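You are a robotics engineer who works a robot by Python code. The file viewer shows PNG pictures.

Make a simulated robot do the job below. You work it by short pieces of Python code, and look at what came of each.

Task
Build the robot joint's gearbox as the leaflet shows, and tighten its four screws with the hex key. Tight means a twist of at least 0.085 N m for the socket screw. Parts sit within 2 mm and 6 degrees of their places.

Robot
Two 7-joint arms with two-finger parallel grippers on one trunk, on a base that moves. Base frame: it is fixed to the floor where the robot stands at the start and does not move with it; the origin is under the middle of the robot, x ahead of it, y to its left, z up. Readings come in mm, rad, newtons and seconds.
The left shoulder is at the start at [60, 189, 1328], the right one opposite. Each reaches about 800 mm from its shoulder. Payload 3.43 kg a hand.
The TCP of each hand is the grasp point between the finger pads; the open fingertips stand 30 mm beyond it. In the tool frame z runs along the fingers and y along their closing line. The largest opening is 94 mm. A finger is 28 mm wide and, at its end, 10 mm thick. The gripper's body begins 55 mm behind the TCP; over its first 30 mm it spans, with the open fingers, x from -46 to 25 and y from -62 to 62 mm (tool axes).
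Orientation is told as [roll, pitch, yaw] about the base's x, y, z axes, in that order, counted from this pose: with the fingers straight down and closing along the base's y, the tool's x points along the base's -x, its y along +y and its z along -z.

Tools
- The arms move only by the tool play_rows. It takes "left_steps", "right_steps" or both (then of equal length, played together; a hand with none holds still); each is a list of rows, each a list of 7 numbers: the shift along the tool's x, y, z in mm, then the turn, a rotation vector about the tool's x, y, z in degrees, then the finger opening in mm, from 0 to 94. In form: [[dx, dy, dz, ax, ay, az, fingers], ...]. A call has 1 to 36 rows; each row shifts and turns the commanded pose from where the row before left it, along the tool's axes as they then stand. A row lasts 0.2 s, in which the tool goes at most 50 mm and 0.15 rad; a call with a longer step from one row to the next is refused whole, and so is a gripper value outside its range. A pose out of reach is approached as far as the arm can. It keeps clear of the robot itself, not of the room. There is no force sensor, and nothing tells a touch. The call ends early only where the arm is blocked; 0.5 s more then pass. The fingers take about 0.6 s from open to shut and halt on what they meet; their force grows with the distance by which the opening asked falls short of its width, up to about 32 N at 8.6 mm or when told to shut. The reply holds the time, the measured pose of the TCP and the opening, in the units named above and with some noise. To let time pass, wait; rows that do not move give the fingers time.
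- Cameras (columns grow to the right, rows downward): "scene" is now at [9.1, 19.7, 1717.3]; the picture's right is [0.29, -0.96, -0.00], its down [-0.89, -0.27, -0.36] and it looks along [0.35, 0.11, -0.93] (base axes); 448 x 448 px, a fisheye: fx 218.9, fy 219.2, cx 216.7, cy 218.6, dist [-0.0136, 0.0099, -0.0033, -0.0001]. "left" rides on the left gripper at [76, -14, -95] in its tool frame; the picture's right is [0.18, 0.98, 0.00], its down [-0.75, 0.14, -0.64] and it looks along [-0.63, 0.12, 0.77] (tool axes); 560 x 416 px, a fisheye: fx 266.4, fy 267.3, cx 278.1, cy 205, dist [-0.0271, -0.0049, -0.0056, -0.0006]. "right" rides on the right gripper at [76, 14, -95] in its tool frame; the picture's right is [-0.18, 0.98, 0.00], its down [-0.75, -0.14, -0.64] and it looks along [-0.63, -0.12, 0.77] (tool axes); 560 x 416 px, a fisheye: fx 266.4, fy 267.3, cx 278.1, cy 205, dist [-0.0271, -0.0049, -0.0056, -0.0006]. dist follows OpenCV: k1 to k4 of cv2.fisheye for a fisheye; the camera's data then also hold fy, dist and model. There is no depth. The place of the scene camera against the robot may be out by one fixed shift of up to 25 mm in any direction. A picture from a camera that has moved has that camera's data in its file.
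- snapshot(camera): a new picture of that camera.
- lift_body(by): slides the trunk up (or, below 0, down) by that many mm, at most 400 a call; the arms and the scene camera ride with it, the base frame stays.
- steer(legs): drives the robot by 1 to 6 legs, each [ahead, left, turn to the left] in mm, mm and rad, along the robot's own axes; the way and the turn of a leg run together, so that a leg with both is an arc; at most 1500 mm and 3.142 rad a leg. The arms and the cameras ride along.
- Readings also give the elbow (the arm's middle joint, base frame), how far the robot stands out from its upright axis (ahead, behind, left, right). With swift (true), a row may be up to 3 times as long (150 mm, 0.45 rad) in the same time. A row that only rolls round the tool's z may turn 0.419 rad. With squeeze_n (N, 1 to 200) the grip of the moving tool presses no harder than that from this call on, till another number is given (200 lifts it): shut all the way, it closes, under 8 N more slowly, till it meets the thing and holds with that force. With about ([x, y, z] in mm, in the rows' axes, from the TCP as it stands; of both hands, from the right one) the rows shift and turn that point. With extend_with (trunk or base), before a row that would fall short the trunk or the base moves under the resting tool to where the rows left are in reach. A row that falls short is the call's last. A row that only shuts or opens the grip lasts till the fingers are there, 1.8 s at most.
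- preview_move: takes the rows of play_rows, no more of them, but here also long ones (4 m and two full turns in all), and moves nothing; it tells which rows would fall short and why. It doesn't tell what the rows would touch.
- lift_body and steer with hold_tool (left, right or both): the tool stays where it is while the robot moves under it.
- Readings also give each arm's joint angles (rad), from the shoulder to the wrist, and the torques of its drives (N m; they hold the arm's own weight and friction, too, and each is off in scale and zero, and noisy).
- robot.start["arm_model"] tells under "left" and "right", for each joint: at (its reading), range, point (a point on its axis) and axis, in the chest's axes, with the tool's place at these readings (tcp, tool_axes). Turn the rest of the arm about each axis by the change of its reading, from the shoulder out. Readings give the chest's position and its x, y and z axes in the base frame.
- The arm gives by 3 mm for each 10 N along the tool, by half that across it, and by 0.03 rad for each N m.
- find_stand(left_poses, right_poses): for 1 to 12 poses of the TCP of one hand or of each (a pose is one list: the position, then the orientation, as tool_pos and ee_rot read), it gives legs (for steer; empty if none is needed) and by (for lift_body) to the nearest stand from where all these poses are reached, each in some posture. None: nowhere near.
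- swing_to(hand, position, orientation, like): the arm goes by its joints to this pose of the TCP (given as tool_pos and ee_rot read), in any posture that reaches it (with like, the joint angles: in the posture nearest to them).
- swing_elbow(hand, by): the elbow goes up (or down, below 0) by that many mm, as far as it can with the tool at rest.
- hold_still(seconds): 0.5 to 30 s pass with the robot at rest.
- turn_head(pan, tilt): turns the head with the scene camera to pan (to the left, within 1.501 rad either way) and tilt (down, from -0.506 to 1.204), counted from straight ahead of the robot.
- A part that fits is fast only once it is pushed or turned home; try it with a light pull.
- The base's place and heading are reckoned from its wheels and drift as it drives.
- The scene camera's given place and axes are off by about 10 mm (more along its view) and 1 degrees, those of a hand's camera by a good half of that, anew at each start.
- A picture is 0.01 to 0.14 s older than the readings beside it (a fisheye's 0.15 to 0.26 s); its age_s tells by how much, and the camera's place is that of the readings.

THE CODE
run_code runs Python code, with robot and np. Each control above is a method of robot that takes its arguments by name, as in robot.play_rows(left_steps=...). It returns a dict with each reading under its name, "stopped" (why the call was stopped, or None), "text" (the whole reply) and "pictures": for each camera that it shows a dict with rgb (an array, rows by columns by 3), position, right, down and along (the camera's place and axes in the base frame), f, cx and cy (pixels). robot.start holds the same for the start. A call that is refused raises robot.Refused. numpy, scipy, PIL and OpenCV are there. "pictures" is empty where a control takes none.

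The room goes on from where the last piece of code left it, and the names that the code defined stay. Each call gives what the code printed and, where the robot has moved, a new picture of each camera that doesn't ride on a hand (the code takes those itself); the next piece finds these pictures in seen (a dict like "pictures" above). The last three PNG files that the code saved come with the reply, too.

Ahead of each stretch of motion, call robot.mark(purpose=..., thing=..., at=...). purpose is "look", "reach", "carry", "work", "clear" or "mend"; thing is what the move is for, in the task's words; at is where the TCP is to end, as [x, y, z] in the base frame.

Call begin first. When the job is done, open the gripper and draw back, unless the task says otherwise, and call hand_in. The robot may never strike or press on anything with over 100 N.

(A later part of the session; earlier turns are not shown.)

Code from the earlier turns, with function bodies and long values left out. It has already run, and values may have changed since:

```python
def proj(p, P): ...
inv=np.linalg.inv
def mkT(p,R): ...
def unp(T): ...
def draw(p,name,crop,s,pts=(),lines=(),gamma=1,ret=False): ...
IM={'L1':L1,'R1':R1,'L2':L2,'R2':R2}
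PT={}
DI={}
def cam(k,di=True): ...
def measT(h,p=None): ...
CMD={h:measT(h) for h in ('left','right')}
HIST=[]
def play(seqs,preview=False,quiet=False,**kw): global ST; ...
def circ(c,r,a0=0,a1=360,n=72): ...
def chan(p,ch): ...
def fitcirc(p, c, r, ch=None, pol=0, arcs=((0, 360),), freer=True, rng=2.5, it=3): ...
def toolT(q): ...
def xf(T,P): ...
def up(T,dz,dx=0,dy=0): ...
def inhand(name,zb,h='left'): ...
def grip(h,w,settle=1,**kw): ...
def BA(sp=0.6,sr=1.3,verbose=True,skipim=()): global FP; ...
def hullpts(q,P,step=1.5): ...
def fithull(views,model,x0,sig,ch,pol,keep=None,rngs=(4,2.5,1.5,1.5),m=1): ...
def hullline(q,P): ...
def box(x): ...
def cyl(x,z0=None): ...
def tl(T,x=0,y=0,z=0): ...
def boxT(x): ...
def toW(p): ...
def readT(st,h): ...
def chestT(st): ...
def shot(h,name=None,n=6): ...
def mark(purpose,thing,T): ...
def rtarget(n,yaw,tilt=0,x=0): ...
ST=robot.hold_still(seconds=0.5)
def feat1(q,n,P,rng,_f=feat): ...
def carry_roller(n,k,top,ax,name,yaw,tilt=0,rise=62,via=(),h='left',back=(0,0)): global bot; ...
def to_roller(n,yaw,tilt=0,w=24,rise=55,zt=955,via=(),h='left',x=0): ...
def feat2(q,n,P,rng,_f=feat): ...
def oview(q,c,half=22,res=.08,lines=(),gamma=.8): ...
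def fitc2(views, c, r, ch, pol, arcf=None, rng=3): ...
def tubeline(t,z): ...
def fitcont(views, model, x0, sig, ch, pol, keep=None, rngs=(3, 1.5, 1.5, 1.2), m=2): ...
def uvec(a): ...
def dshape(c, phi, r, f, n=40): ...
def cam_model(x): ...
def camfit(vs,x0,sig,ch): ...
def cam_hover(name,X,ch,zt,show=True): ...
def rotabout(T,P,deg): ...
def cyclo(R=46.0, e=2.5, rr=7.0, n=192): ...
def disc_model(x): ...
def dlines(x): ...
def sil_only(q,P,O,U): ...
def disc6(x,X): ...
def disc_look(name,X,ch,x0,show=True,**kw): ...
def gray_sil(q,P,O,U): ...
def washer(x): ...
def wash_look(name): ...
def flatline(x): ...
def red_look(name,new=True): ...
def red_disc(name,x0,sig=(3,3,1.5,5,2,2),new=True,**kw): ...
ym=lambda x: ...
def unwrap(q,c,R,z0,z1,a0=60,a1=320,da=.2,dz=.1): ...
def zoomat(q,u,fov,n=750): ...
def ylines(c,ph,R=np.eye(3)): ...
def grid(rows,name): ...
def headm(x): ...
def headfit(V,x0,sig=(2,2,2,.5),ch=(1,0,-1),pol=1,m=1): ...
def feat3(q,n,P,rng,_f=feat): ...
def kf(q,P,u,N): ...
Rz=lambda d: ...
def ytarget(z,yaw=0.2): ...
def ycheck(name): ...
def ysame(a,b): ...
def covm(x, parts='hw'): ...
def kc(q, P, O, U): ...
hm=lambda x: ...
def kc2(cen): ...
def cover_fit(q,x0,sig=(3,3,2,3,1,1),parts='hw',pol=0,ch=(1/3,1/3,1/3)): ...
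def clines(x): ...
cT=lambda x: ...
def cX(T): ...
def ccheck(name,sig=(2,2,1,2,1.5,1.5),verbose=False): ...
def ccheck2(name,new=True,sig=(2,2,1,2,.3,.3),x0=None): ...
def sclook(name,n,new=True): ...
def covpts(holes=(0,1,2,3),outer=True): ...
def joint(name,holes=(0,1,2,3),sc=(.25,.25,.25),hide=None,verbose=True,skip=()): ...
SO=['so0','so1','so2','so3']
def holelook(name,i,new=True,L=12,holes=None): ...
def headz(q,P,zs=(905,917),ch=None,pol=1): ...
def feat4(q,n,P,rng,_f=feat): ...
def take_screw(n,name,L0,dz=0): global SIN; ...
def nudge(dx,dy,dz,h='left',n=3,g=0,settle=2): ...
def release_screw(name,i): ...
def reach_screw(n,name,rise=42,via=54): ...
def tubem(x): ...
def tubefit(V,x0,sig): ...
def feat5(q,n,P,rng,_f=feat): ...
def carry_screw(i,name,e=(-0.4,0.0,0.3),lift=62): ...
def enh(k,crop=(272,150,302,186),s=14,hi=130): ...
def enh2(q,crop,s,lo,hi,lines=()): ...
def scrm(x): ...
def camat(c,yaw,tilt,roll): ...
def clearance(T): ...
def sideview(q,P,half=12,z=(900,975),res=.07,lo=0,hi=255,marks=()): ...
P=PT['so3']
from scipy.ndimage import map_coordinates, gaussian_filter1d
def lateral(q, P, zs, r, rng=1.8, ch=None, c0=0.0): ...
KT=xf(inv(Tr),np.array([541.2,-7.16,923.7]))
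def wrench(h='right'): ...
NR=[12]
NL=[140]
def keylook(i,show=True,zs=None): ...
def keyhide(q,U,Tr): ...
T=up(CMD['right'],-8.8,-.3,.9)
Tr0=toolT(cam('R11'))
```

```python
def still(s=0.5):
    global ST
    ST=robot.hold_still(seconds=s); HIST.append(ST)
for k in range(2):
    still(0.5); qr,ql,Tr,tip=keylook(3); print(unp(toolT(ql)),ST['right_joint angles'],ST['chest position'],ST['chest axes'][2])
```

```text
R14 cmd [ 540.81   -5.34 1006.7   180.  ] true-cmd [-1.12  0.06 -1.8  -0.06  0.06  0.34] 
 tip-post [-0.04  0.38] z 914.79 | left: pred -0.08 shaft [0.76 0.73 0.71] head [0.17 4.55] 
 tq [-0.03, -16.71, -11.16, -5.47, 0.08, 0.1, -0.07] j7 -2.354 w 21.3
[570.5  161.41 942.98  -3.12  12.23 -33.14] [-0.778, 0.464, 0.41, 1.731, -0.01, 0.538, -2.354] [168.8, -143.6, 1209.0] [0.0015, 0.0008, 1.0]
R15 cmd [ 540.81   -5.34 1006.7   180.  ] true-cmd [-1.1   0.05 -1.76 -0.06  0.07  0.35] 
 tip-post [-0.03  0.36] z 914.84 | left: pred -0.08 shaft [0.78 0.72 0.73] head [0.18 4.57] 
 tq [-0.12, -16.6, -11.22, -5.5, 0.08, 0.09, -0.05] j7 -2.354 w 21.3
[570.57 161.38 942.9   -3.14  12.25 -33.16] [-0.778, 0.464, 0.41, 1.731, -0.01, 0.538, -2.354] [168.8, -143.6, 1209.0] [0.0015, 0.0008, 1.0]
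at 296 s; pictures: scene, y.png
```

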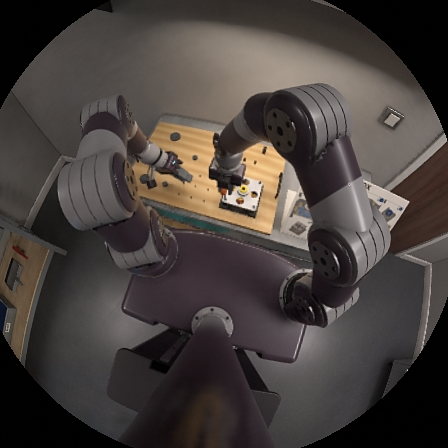

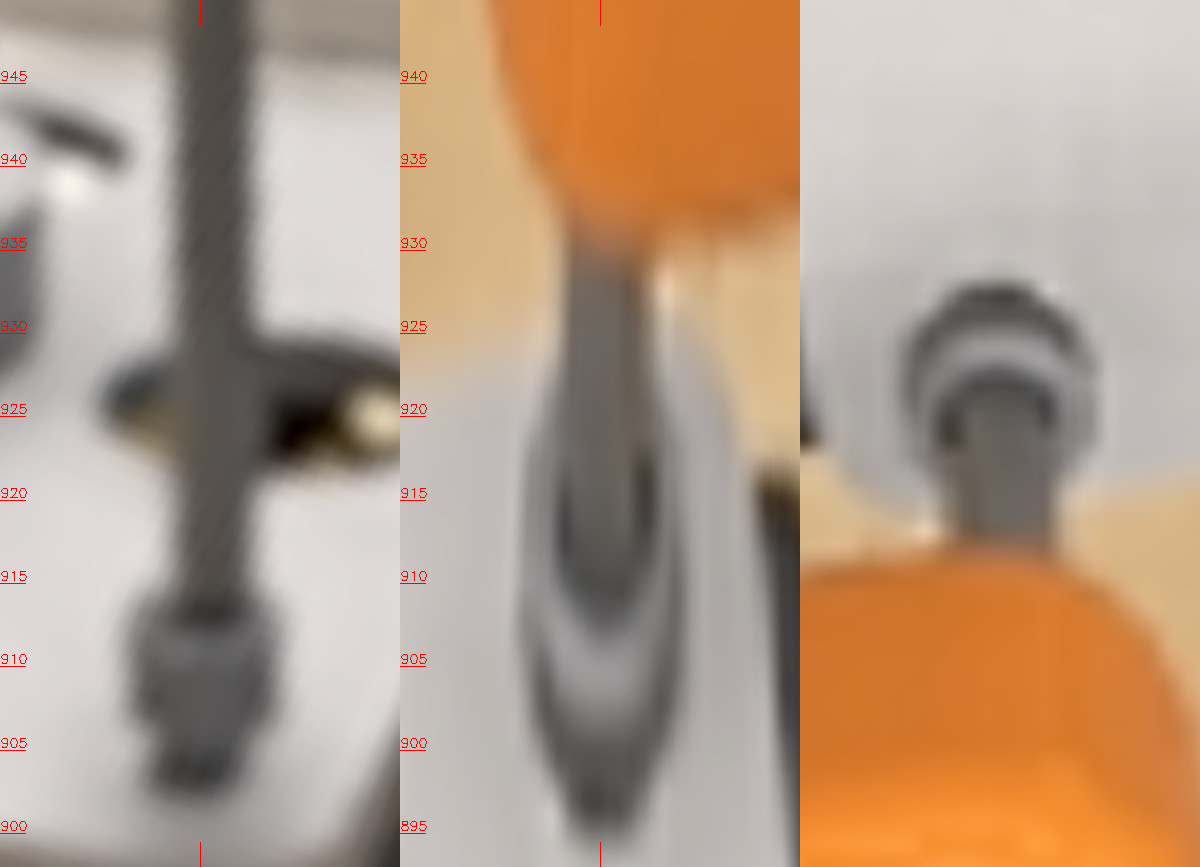

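```python
def keyxy(qr,ql,i,z,c=(0,0)):
    P=PT[SO[i]]; c=np.r_[c,0]
    s1=lateral(ql,P,[(950,955)],2.5)[0]; s2=lateral(qr,P,[(950,955)],2.5)[0]
    o1=lateral(ql,P,[(z+25,z+32),(z+32,z+40),(z+40,z+48)],2.5,c0=c@s1)[1]; o2=lateral(qr,P,[(z+8,z+11),(z+11,z+13)],2.7,c0=c@s2)[1]
    print('  L',o1.T.round(2).tolist(),'R',o2.T.round(2).tolist())
    return np.linalg.solve(np.array([s1[:2],s2[:2]]),[np.median(o1[:,0]),o2[:,0].mean()])
xy=keyxy(qr,ql,3,tip[2]); print(xy, lateral(qr,P,[(902,905),(905,908),(908,911)],4.8)[1].T)
KT=xf(inv(Tr),np.r_[PT['so3'][:2]+xy,tip[2]]); print(KT)
```

```text
L [[0.79, 0.73, 0.73], [2.44, 2.49, 2.42]] R [[0.45, 0.48], [2.79, 2.73]]
[-0.96  0.58] [[0.31 0.11 0.11]
 [4.58 5.04 5.1 ]]
[ 0.55 -0.18 90.11]
at 296 s; pictures: none, as the robot has not moved
```

```python
T0=CMD['right']; T=up(T0,-4.2,.6,-.35)
mark('work','hex key into the socket screw',T)
play({'right':[(up(T0,z,.6,-.35),0) for z in (0,-.5,-1.5,-2.8,-4.2,-4.2,-4.2,-4.2)]},quiet=True)
qr,ql,Tr,tip=keylook(3)
```

```text
R16 cmd [ 541.41   -5.69 1002.5   180.  ] true-cmd [-0.98  0.15  0.09  0.01  0.08  0.26] 
 tip-post [-0.25  0.48] z 912.48 | left: pred 0.09 shaft [ 0.1   0.05 -0.02] head [0.16 4.55] 
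 tq [0.34, -14.17, -9.38, -4.54, -0.04, -0.11, -0.06] j7 -2.365 w 21.3
at 297 s; pictures: scene, y.png
```

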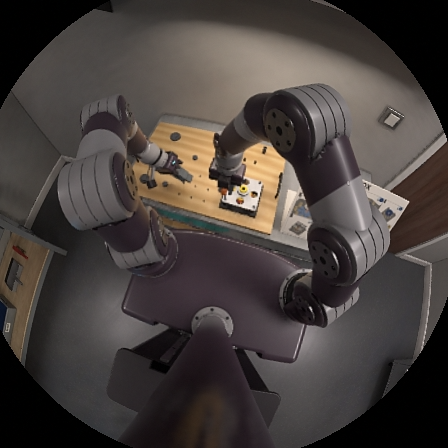

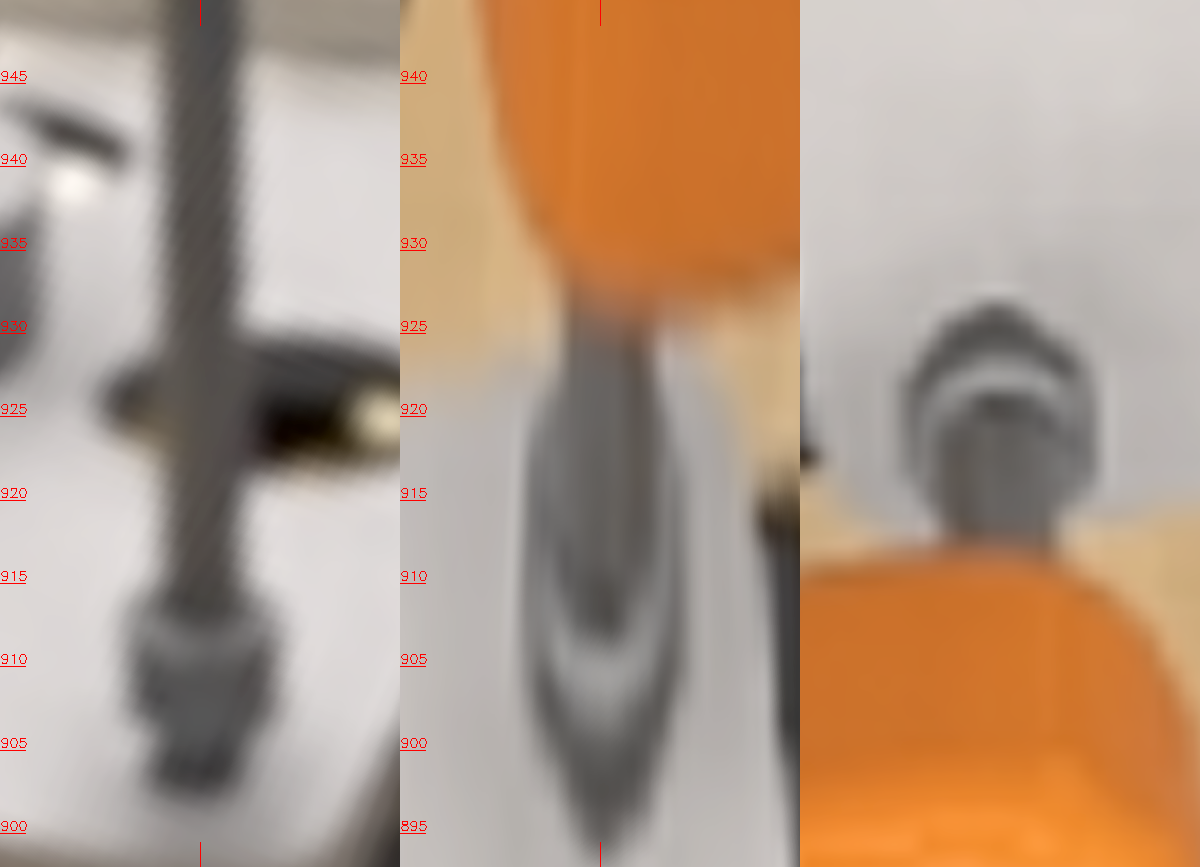

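```python
AB=np.array([0.4,-0.1,90.])
def turn(steps,dz=0.,settle=2,dxy=(0,0)):
    # clockwise (seen from above) by each step in degrees, about the key's own axis; dz: total feed
    global ST
    T=CMD['right']; rows=[]; n=len(steps); A=mkT(AB,np.eye(3))
    for a in steps:
        d=T[:3,:3].T@np.r_[dxy[0]/n,dxy[1]/n,-dz/n]
        rows.append([float(d[0]),float(d[1]),float(d[2]),0,0,float(a),0]); T=T@A@mkT(d,Rz(a))@inv(A)
    rows+=[[0,0,0,0,0,0,0]]*settle
    ST=robot.play_rows(right_steps=rows,about=[float(v) for v in AB]); HIST.append(ST); CMD['right']=T
    if ST['stopped']: print('STOPPED',ST['stopped'],ST['text'])
    print('t',ST['clock'],'yaw cmd',round(unp(T)[3],1),'read',round(unp(readT(ST,'right'))[3],1),ST["right joints allow a turn about the tool's z of"])
mark('work','socket screw (near left)',CMD['right'])
turn([12]*5,settle=3)
qr,ql,Tr,tip=keylook(3)
```

```text
t 298.9 yaw cmd 120.0 read 119.9 [4.189, -1.571]
R17 cmd [ 541.52   -5.3  1002.5   120.  ] true-cmd [-1.   -0.52 -1.61  0.04  0.1  -0.04] 
 tip-post [-0.18  0.22] z 910.78 | left: pred 0.1 shaft [0.27 0.23 0.23] head [0.22 4.52] 
 tq [-0.1, -16.4, -10.31, -3.99, 0.07, 0.68, -0.08] j7 -1.325 w 21.3
at 299 s; pictures: scene, y.png
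```

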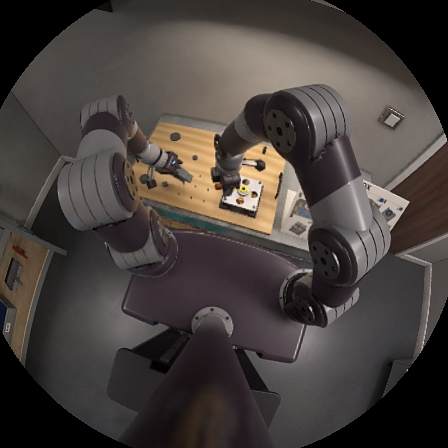

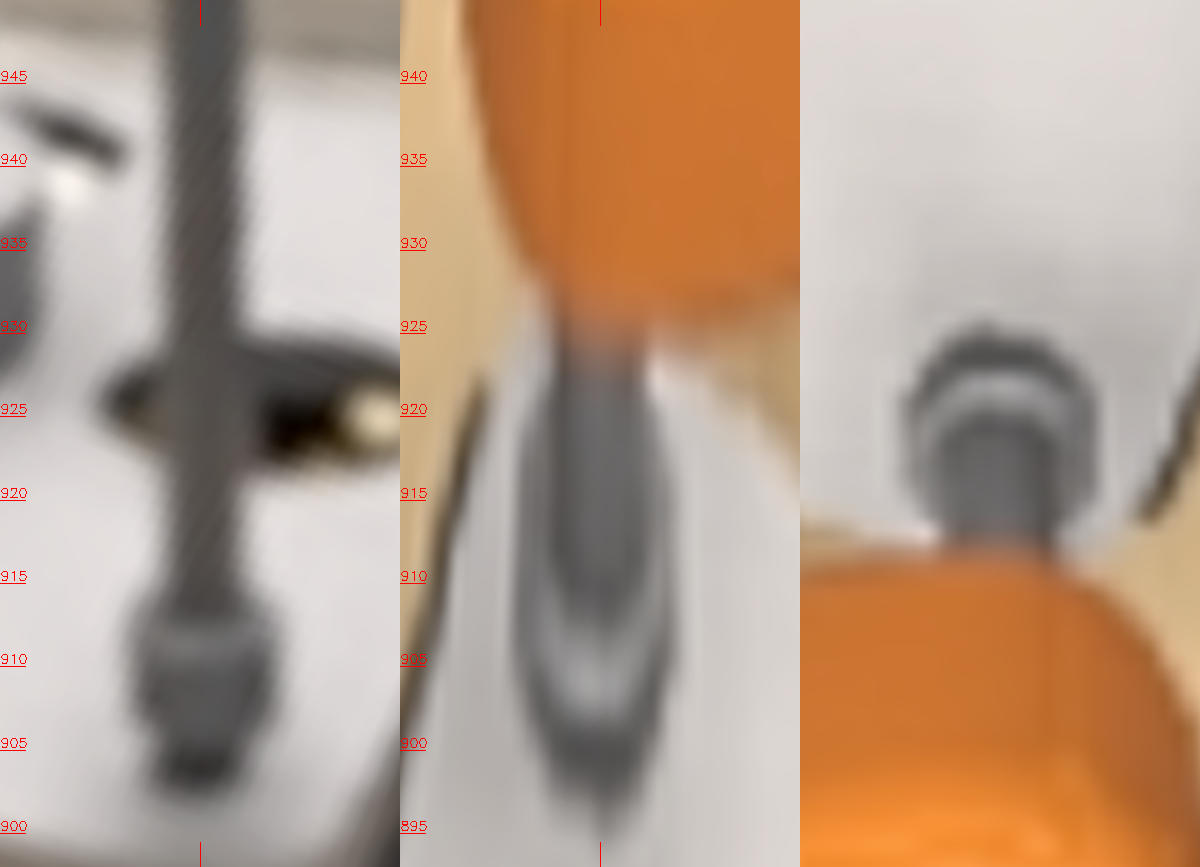

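```python
turn([12,20,22,22,22,22],dz=2.6,settle=3)
qr,ql,Tr,tip=keylook(3)
```

```text
t 300.8 yaw cmd 0.0 read -0.4 [2.094, -3.665]
R18 cmd [542.21  -5.49 999.9    0.  ] true-cmd [-0.28 -0.19 -0.   -0.27 -0.41 -0.21] 
 tip-post [-0.36  0.05] z 909.8 | left: pred 0.33 shaft [-0.18 -0.28 -0.41] head [0.09 4.62] 
 tq [-0.21, -13.8, -9.73, -5.15, 0.04, -0.32, -0.01] j7 0.766 w 21.3
at 301 s; pictures: scene, y.png
```

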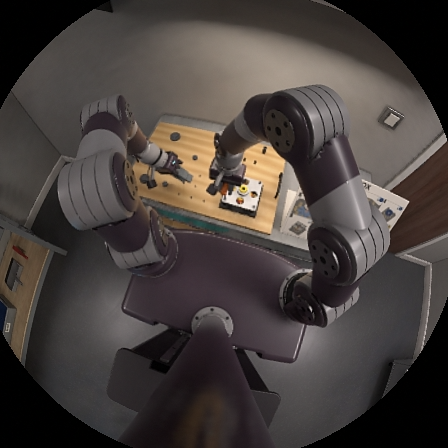

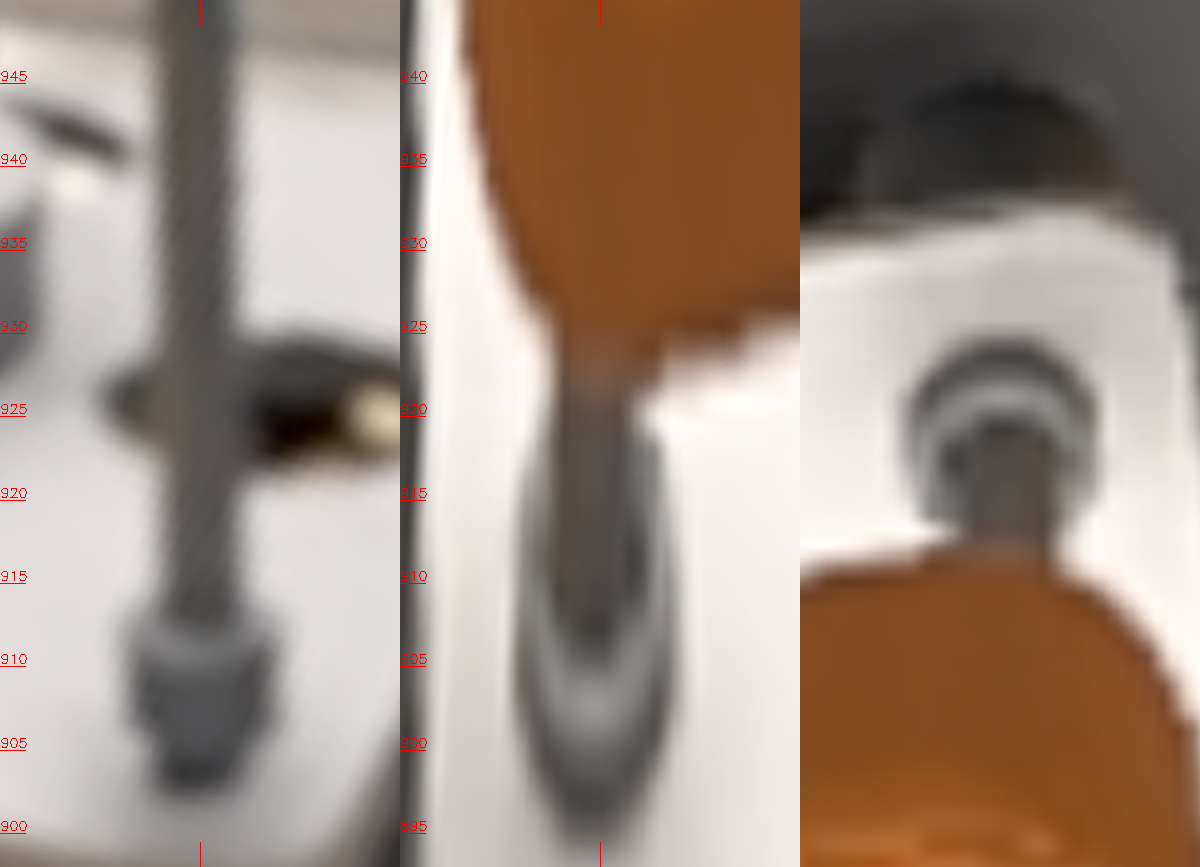

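```python
turn([14,22,23,23,22,12],dz=0.5,settle=3)
qr,ql,Tr,tip=keylook(3)
def vprof(q,P,half=3.5):
    d=q['position']-np.r_[P[:2],0]; s=np.cross([0,0,1.],d); s/=np.linalg.norm(s); a=np.r_[np.linspace(-4.2,-3.2,5),np.linspace(3.2,4.2,5)]; zz=np.arange(900,920,.05)
    uv=proj(q,np.r_[P[:2],0]+a[None,:,None]*s+zz[:,None,None]*np.array([0,0,1.])); return zz,map_coordinates(chan(q,None),[uv[...,1],uv[...,0]],order=3).mean(1)
ks=['L%d'%k for k in range(NL[0]-4,NL[0])]
grid([[sideview(cam(k),PT['so3'],half=9,z=(899,921),res=.045) for k in ks]],'l2.png')
```

```text
t 302.7 yaw cmd -116.0 read -116.2 [0.175, -5.76]
R19 cmd [ 541.72   -6.    999.4  -116.  ] true-cmd [-0.61 -0.02  0.12 -0.22  0.39 -0.23] 
 tip-post [-0.51  0.41] z 909.41 | left: pred 0.36 shaft [ 0.09  0.1  -0.01] head [0.14 4.62] 
 tq [-0.01, -15.42, -9.89, -4.48, -0.05, -0.15, -0.02] j7 2.789 w 21.3
at 303 s; pictures: scene, y.png, l2.png
```

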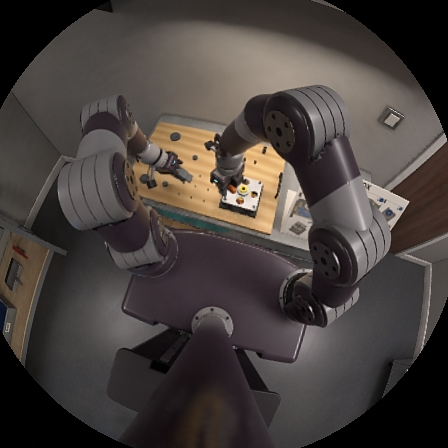

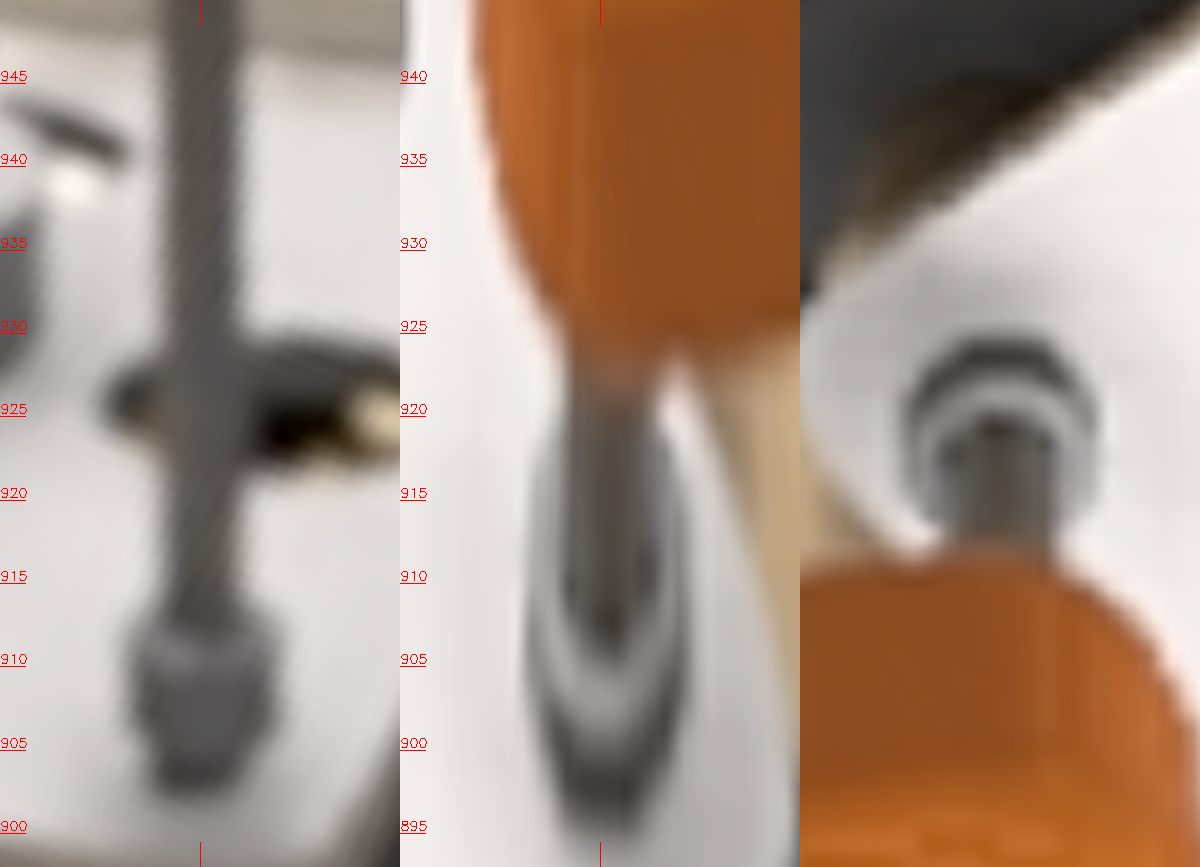

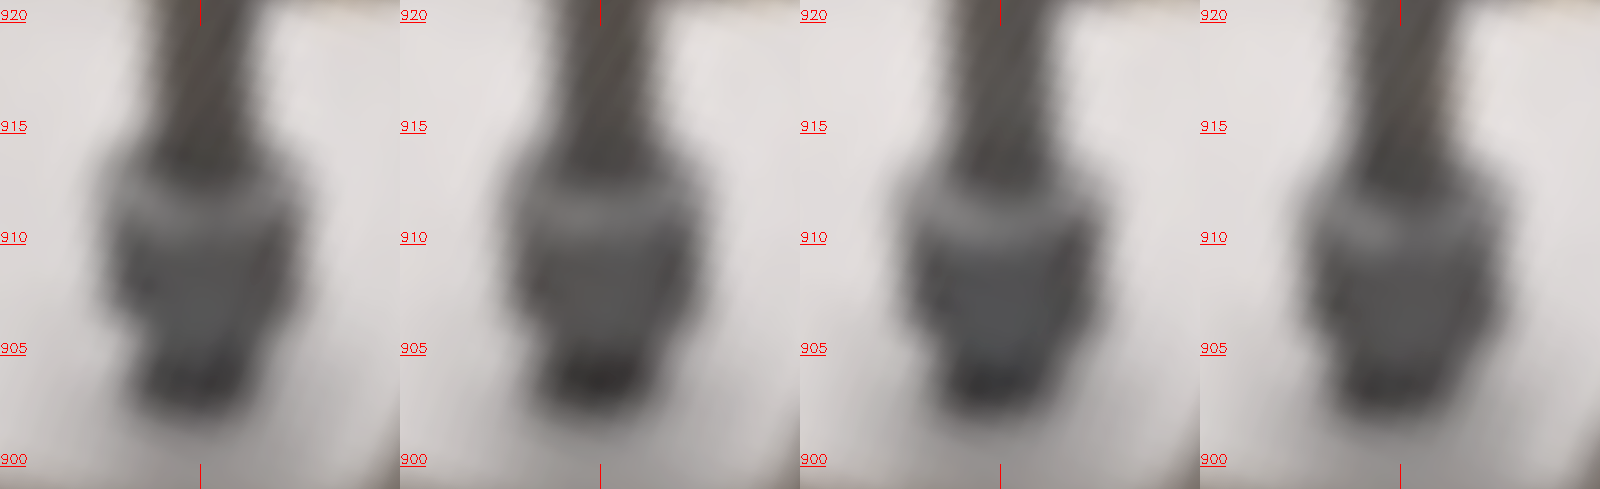

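```python
def krows(rs,settle=2):
    # rs: (clockwise degrees, rise in mm[, dn, dt]) per row, about the key's axis
    global ST
    T=CMD['right']; rows=[]; A=mkT(AB,np.eye(3))
    for r in rs:
        r=list(r)+[0]*(4-len(r)); d=T[:3,:3].T@np.array([r[2],r[3],r[1]],float)
        rows.append([float(d[0]),float(d[1]),float(d[2]),0,0,float(r[0]),0]); T=T@A@mkT(d,Rz(r[0]))@inv(A)
    rows+=[[0,0,0,0,0,0,0]]*settle
    ST=robot.play_rows(right_steps=rows,about=[float(v) for v in AB]); HIST.append(ST); CMD['right']=T
    if ST['stopped']: print('STOPPED',ST['stopped'],ST['text'])
    print('t',ST['clock'],'yaw cmd',round(unp(T)[3],1),'read',round(unp(readT(ST,'right'))[3],1),ST["right joints allow a turn about the tool's z of"])
def spread(total,mx=23.5,ramp=(12,)):
    rest=abs(total)-2*sum(ramp); n=int(np.ceil(rest/mx)); return [np.sign(total)*a for a in list(ramp)+[rest/n]*n+list(ramp)[::-1]]
def headtop(q,i):
    P=PT[SO[i]]; d=q['position']-np.r_[P[:2],911]; s=np.cross([0,0,1.],d); s/=np.linalg.norm(s); f=np.r_[d[:2],0]/np.linalg.norm(d[:2])
    a=np.linspace(-2,2,9); zz=np.arange(904,917,.05); G=np.r_[P[:2],0]+a[None,:,None]*s+np.sqrt(4.6**2-a**2)[None,:,None]*f+zz[:,None,None]*np.array([0,0,1.])
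    uv=proj(q,G); pr=map_coordinates(chan(q,None),[uv[...,1],uv[...,0]],order=3).mean(1); dg=gaussian_filter1d(pr,6,order=1); m=(zz>908)&(zz<914); v=dg[m]; w=np.clip(v-.6*v.max(),0,None)
    return round(float((zz[m]*w).sum()/w.sum()),2)
print([headtop(cam(k),3) for k in ks])
def back(total=304,lift=6.4,down=6.4):
    krows([(0,lift*.55),(-3,lift*.45)]+[(a,0) for a in spread(-(total-3))]+[(0,-down*.25),(0,-down*.25),(0,-down*.25),(0,-down*.25)],settle=3)
mark('work','socket screw (near left)',CMD['right'])
back(303)
qr,ql,Tr,tip=keylook(3); print(headtop(ql,3))
```

```text
[912.41, 912.44, 912.09, 911.73]
t 307.4 yaw cmd -173.0 read -173.6 [5.411, -0.524]
R20 cmd [ 541.42   -5.74  999.4  -173.  ] true-cmd [-0.76  0.23  0.02 -0.4   0.33  0.32] 
 tip-post [-0.37  0.41] z 909.31 | left: pred 0.23 shaft [-0.   -0.05 -0.2 ] head [0.11 4.6 ] 
 tq [0.27, -14.57, -9.73, -4.68, -0.03, -0.03, -0.03] j7 -2.485 w 21.3
911.77
at 307 s; pictures: scene, y.png
```

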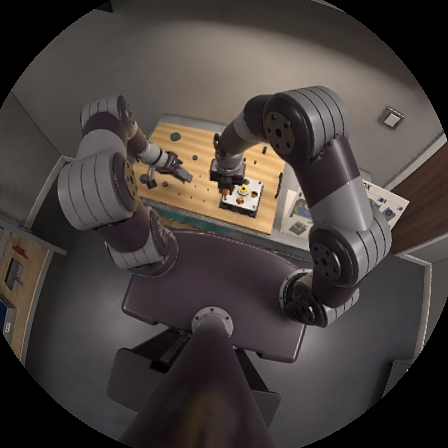

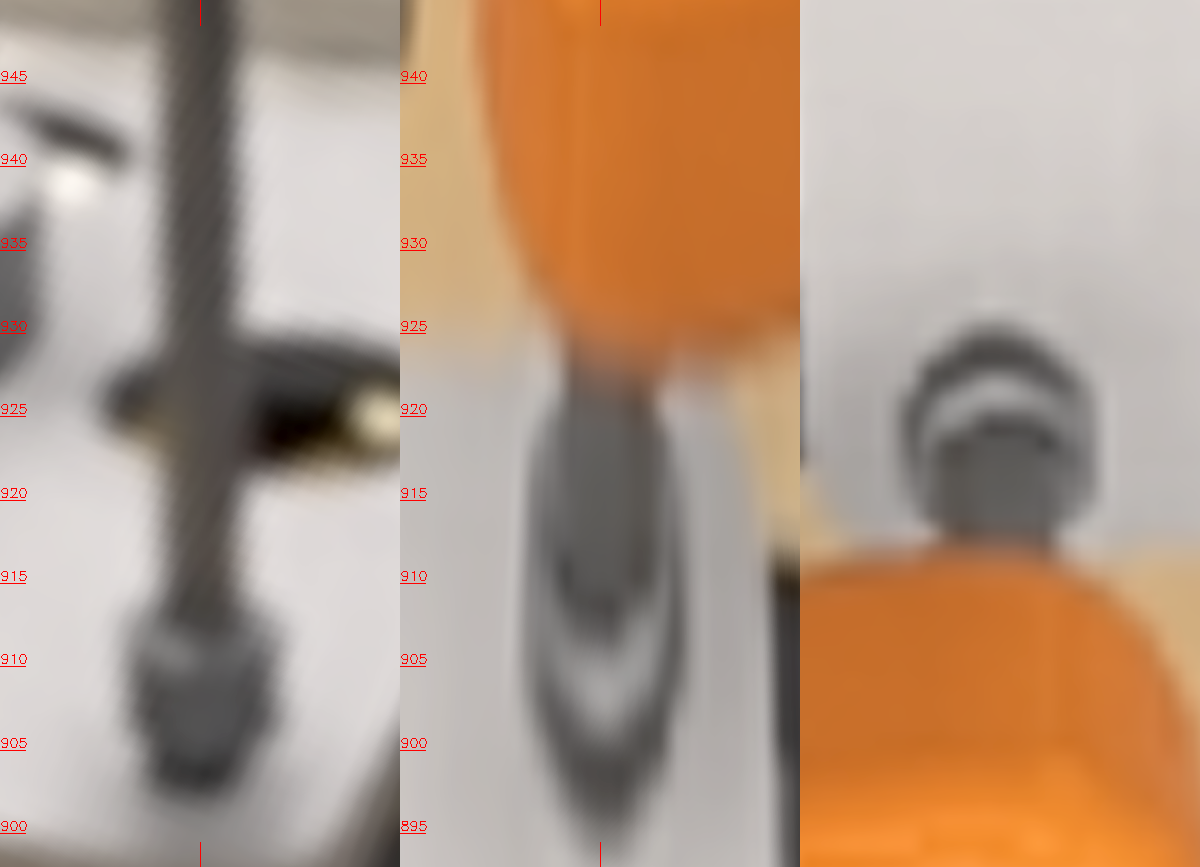

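```python
r=robot.snapshot(camera='right'); print(r.keys()); print(r['text'])
st=spread(303); krows([(a,-0.65/len(st)) for a in st],settle=3)
qr,ql,Tr,tip=keylook(3); print(headtop(ql,3))
```

```text
dict_keys(['stopped', 'text', 'taken', 'pictures'])
taken
t 311.0 yaw cmd -116.0 read -116.7 [0.175, -5.76]
R21 cmd [ 541.72   -6.    998.75 -116.  ] true-cmd [-1.2  -0.13  0.26 -0.66  0.16  0.07] 
 tip-post [-0.51  0.4 ] z 908.9 | left: pred 0.36 shaft [0.21 0.24 0.23] head [0.19 4.6 ] 
 tq [0.84, -14.39, -10.17, -4.58, -0.06, 0.28, -0.05] j7 2.805 w 21.3
910.96
at 311 s; pictures: scene, y.png
```

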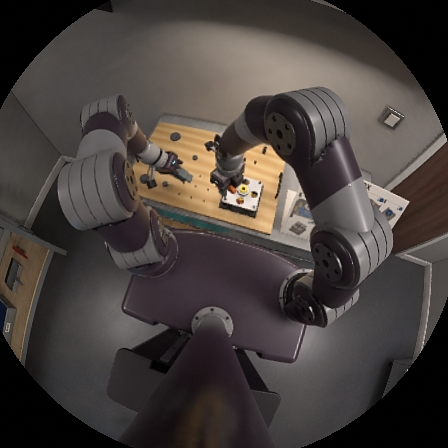

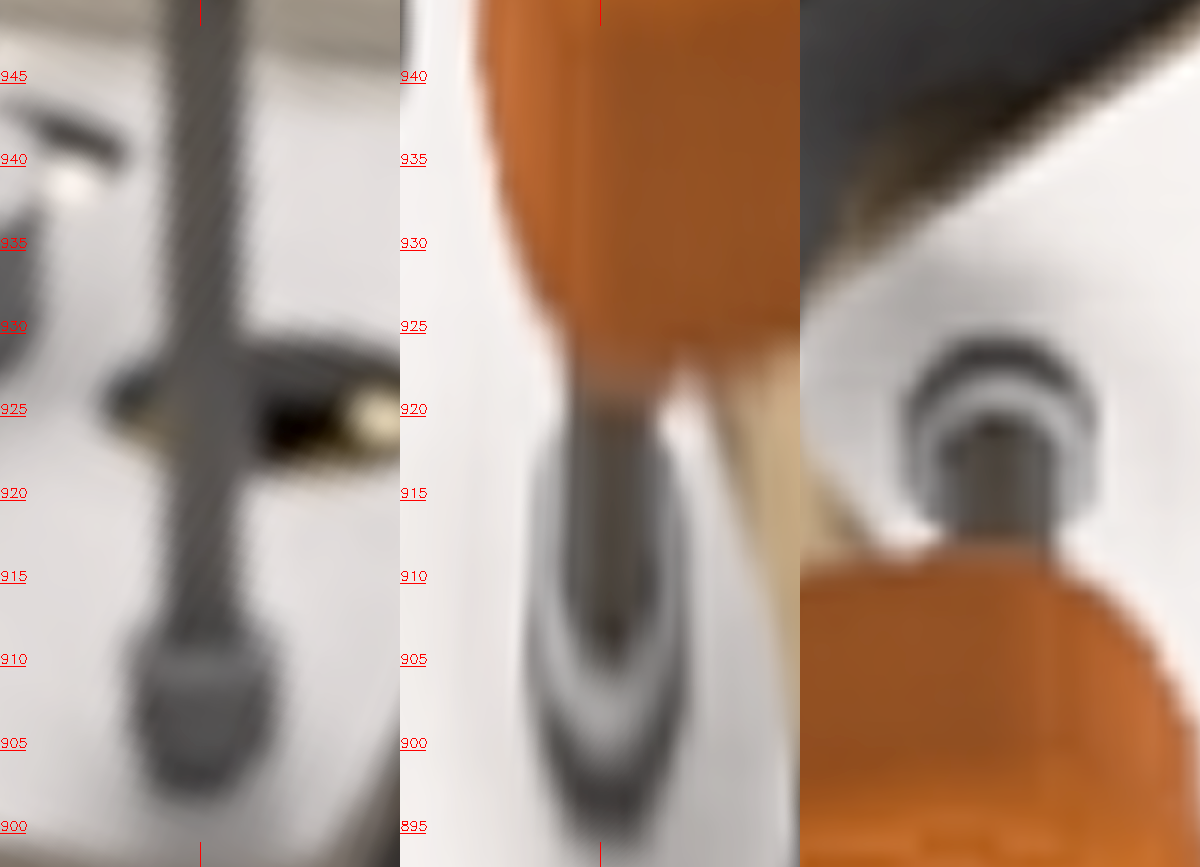

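```python
back(303)
qr,ql,Tr,tip=keylook(3,show=False); print(headtop(ql,3))
assert tip[2]<909.6
st=spread(303); krows([(a,-0.65/len(st)) for a in st],settle=3)
qr,ql,Tr,tip=keylook(3); print(headtop(ql,3))
```

```text
t 316.0 yaw cmd -173.0 read -173.1 [5.411, -0.524]
R22 cmd [ 541.42   -5.74  998.75 -173.  ] true-cmd [-0.95  0.14 -0.05 -0.13  0.17  0.25] 
 tip-post [-0.33  0.48] z 908.59 | left: pred 0.16 shaft [ 0.07  0.04 -0.02] head [0.09 4.64] 
 tq [0.64, -14.43, -10.45, -5.23, 0.08, 0.15, -0.04] j7 -2.494 w 21.3
911.02
t 319.5 yaw cmd -116.0 read -116.5 [0.175, -5.76]
R23 cmd [ 541.72   -6.    998.1  -116.  ] true-cmd [-1.08 -0.67 -0.12 -0.4   0.09  0.04] 
 tip-post [-0.4  -0.02] z 907.87 | left: pred 0.38 shaft [0.24 0.3  0.31] head [0.22 4.51] 
 tq [0.49, -16.21, -11.66, -5.43, -0.11, 0.26, -0.03] j7 2.798 w 21.3
910.04
at 320 s; pictures: scene, y.png
```

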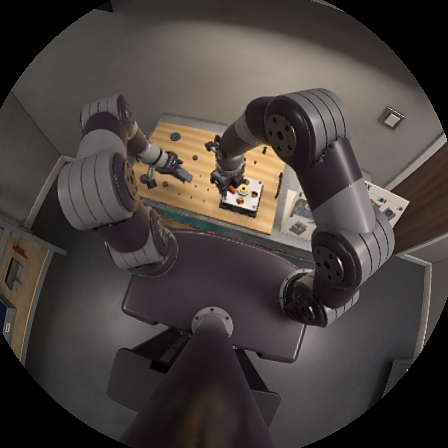

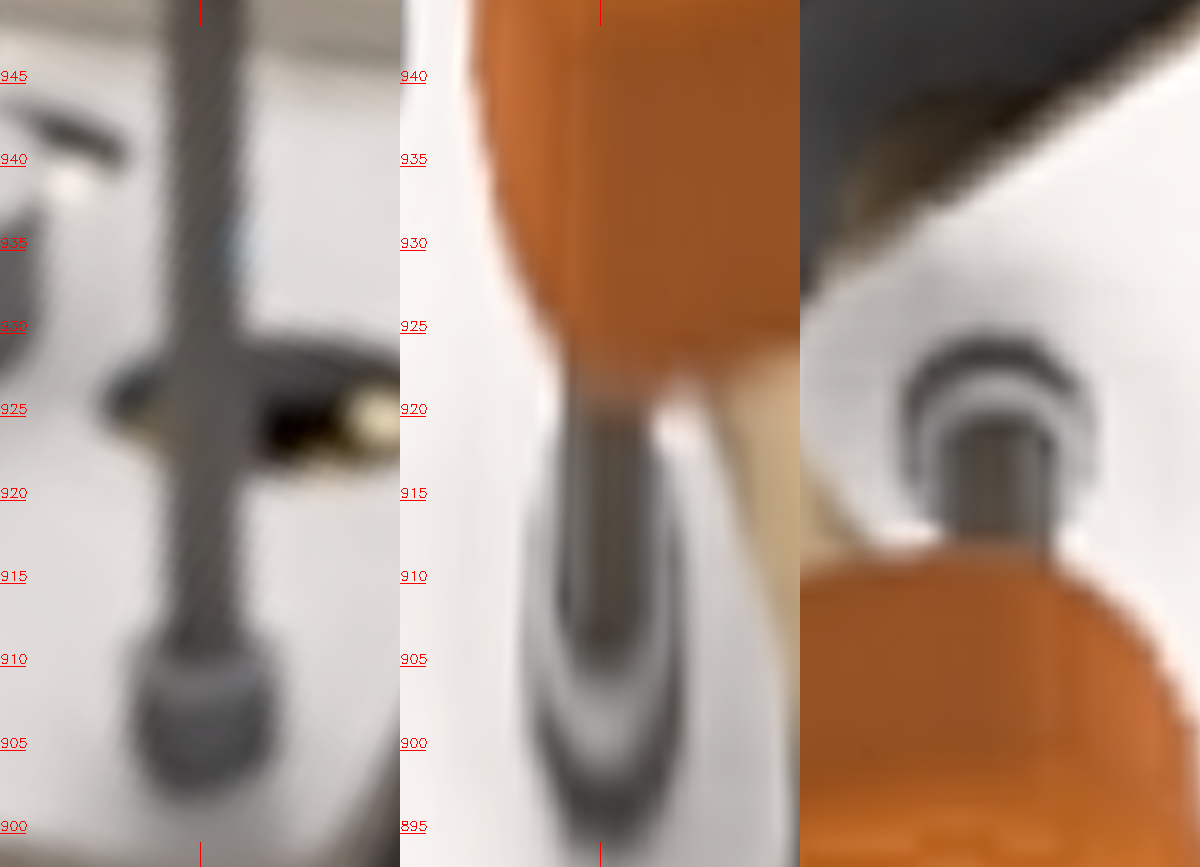

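```python
back(303,down=6.6)
qr,ql,Tr,tip=keylook(3,show=False); print(headtop(ql,3))
assert tip[2]<908.7
def creep(step=10,maxdeg=200,thr=0.13,base=-0.04):
    global ST
    tot=0; log=[]
    while tot<maxdeg and ST["right joints allow a turn about the tool's z of"][0]>np.radians(step+3):
        T=CMD['right']; A=mkT(AB,np.eye(3)); d=np.array([0,0,step/360.])
        ST=robot.play_rows(right_steps=[[0,0,float(d[2]),0,0,float(step),0]],about=[float(v) for v in AB]); HIST.append(ST); CMD['right']=T@A@mkT(d,Rz(step))@inv(A); tot+=step
        tq=ST['right_joint torques'][6]; e=(unp(readT(ST,'right'))[3]-unp(CMD['right'])[3]+180)%360-180
        log.append((tot,tq,round(e,1),ST['right_gripper_width']))
        if ST['stopped']: print('STOPPED',ST['text']); break
        if abs(tq-base)>thr or ST['right_gripper_width']>21.7: break
    print(log,ST['clock']); return tot
creep()
qr,ql,Tr,tip=keylook(3); print(headtop(ql,3))
```

```text
t 324.2 yaw cmd -173.0 read -173.4 [5.411, -0.524]
R24 cmd [ 541.42   -5.74  997.9  -173.  ] true-cmd [-1.16 -0.73  0.43 -0.27  0.13 -0.14] 
 tip-post [-0.55  0.21] z 908.22 | left: pred 0.46 shaft [0.2  0.2  0.16] head [0.27 4.55] 
 tq [0.36, -16.33, -10.88, -4.86, -0.08, 0.12, -0.04] j7 -2.498 w 21.3
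910.08
[(10, -0.06, np.float64(-0.1), 21.3), (20, -0.01, np.float64(-0.3), 21.3), (30, -0.06, np.float64(-0.2), 21.3), (40, -0.08, np.float64(-0.4), 21.3), (50, -0.07, np.float64(-0.1), 21.3), (60, 0.0, np.float64(-0.5), 21.3), (70, -0.08, np.float64(-0.2), 21.3), (80, -0.07, np.float64(-0.4), 21.3), (90, -0.08, np.float64(-0.4), 21.3), (100, -0.09, np.float64(-0.5), 21.3), (110, -0.06, np.float64(-0.4), 21.3), (120, -0.04, np.float64(-0.5), 21.3), (130, -0.09, np.float64(-0.6), 21.3), (140, -0.03, np.float64(-0.4), 21.3), (150, -0.06, np.float64(-0.1), 21.3), (160, -0.04, np.float64(-0.3), 21.3), (170, -0.07, np.float64(-0.1), 21.3), (180, -0.1, np.float64(-0.3), 21.3), (190, -0.01, np.float64(-0.0), 21.3), (200, -0.04, np.float64(-0.2), 21.3)] 336.1
R25 cmd [542.22  -5.59 997.34 -13.  ] true-cmd [-0.63  0.22 -0.33 -0.15 -0.31 -0.21] 
 tip-post [-0.64  0.61] z 906.91 | left: pred 0.42 shaft [-0.16 -0.22 -0.32] head [0.13 4.41] 
 tq [0.41, -16.4, -11.57, -5.66, 0.1, 0.1, -0.04] j7 0.991 w 21.3
909.59
at 336 s; pictures: scene, y.png
```

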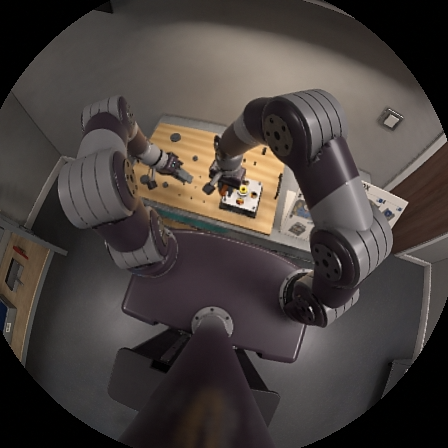

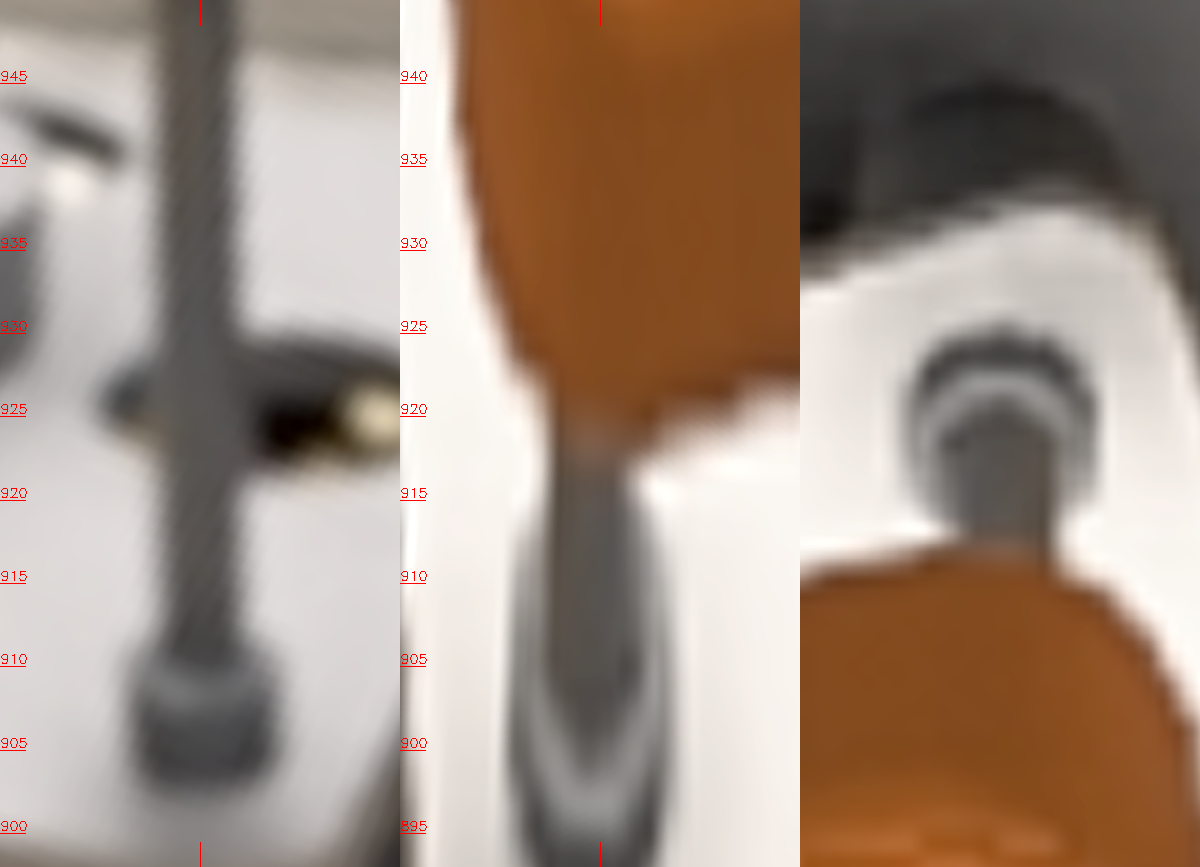

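```python
def headbot(q,i,zt,c=0.15):
    P=PT[SO[i]]; d=q['position']-np.r_[P[:2],906]; s=np.cross([0,0,1.],d); s/=np.linalg.norm(s); f=np.r_[d[:2],0]/np.linalg.norm(d[:2]); out=[]
    for a in (np.linspace(-3.8,-3.2,4),np.linspace(-1,1,4),np.linspace(3.2,3.8,4)):
        zz=np.arange(900,912,.05); G=np.r_[P[:2],0]+(a+c)[None,:,None]*s+np.sqrt(4.6**2-a**2)[None,:,None]*f+zz[:,None,None]*np.array([0,0,1.])
        uv=proj(q,G); pr=map_coordinates(chan(q,None),[uv[...,1],uv[...,0]],order=3).mean(1); dg=-gaussian_filter1d(pr,6,order=1); m=(zz>zt-8)&(zz<zt-3); v=dg[m]; w=np.clip(v-.6*v.max(),0,None)
        out.append(round(float((zz[m]*w).sum()/w.sum()),2))
    return out
ks=['L%d'%k for k in range(144,NL[0])]
for k in ks:
    zt=headtop(cam(k),3); print(k,zt,headbot(cam(k),3,zt))
grid([[sideview(cam(k),PT['so3'],half=9,z=(897,917),res=.045,marks=[circ(np.r_[PT['so3'][:2],903.7],4.6)]) for k in (ks[0],ks[-5],ks[-2],ks[-1])]],'l2.png')
```

```text
L144 912.41 [908.26, 904.83, 907.86]
L145 912.44 [908.14, 904.94, 907.67]
L146 912.09 [907.62, 904.72, 907.2]
L147 911.73 [907.53, 904.57, 907.0]
L148 911.77 [907.29, 904.6, 907.2]
L149 910.96 [905.21, 904.47, 905.95]
L150 911.02 [905.24, 904.49, 906.04]
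L151 910.04 [905.06, 904.52, 905.33]
L152 910.08 [905.44, 904.55, 905.37]
L153 909.59 [904.57, 904.87, 904.87]
at 336 s; pictures: l2.png
```

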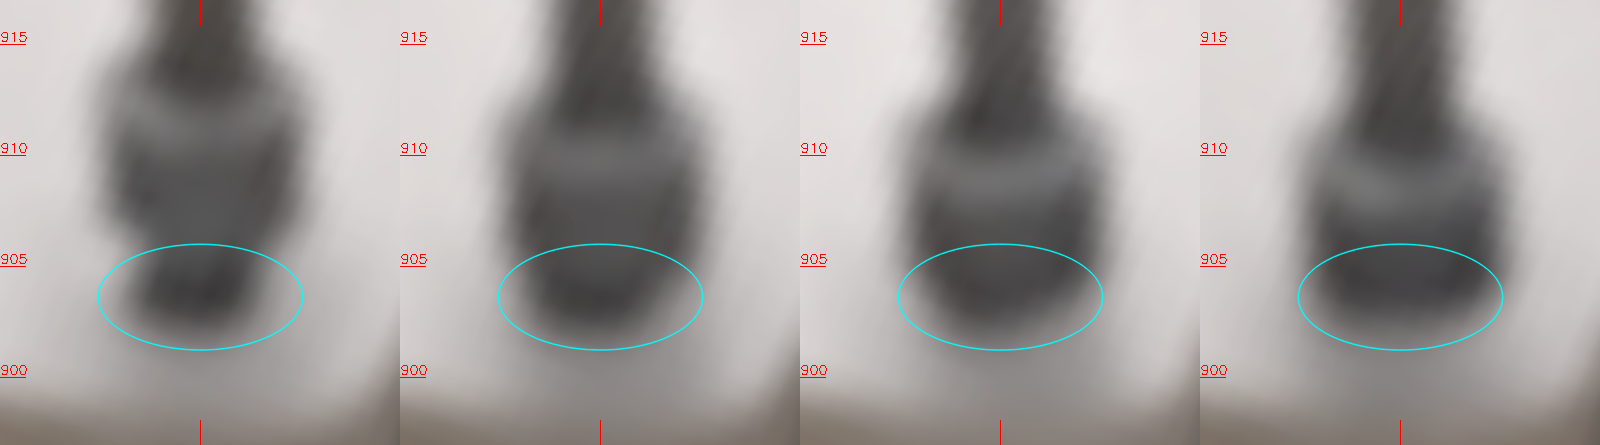

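```python
st=spread(103); krows([(a,-0.3/len(st)) for a in st],settle=0); print(wrench())
back(303,down=6.4)
qr,ql,Tr,tip=keylook(3,show=False); zt=headtop(ql,3); print(zt,headbot(ql,3,zt))
assert tip[2]<908.0
st=spread(110); krows([(a,-0.3/len(st)) for a in st],settle=2)
qr,ql,Tr,tip=keylook(3); zt=headtop(ql,3); print(zt,headbot(ql,3,zt))
```

```text
t 337.6 yaw cmd -116.0 read -116.1 [0.175, -5.76]
[0.85, -16.48, -11.46, -5.31, -0.03, 0.27, -0.07]
t 342.2 yaw cmd -173.0 read -173.6 [5.411, -0.524]
R26 cmd [ 541.42   -5.74  997.04 -173.  ] true-cmd [-1.13 -0.33  0.42 -0.3   0.13 -0.07] 
 tip-post [-0.51  0.5 ] z 907.36 | left: pred 0.33 shaft [0.08 0.12 0.1 ] head [0.19 4.25] 
 tq [0.41, -16.49, -11.29, -5.27, 0.02, -0.01, -0.09] j7 -2.494 w 21.3
909.22 [904.32, 904.45, 904.6]
t 344.2 yaw cmd 77.0 read 76.8 [3.491, -2.443]
R27 cmd [541.8   -5.18 996.74  77.  ] true-cmd [-0.56  0.43  0.33 -0.11 -0.41  0.04] 
 tip-post [-0.01  0.3 ] z 906.98 | left: pred -0.08 shaft [-0.11 -0.13 -0.23] head [0.09 4.08] 
 tq [-0.43, -17.47, -11.94, -5.9, 0.21, -0.46, -0.07] j7 -0.559 w 21.3
910.62 [904.16, 904.18, 904.27]
at 344 s; pictures: scene, y.png
```

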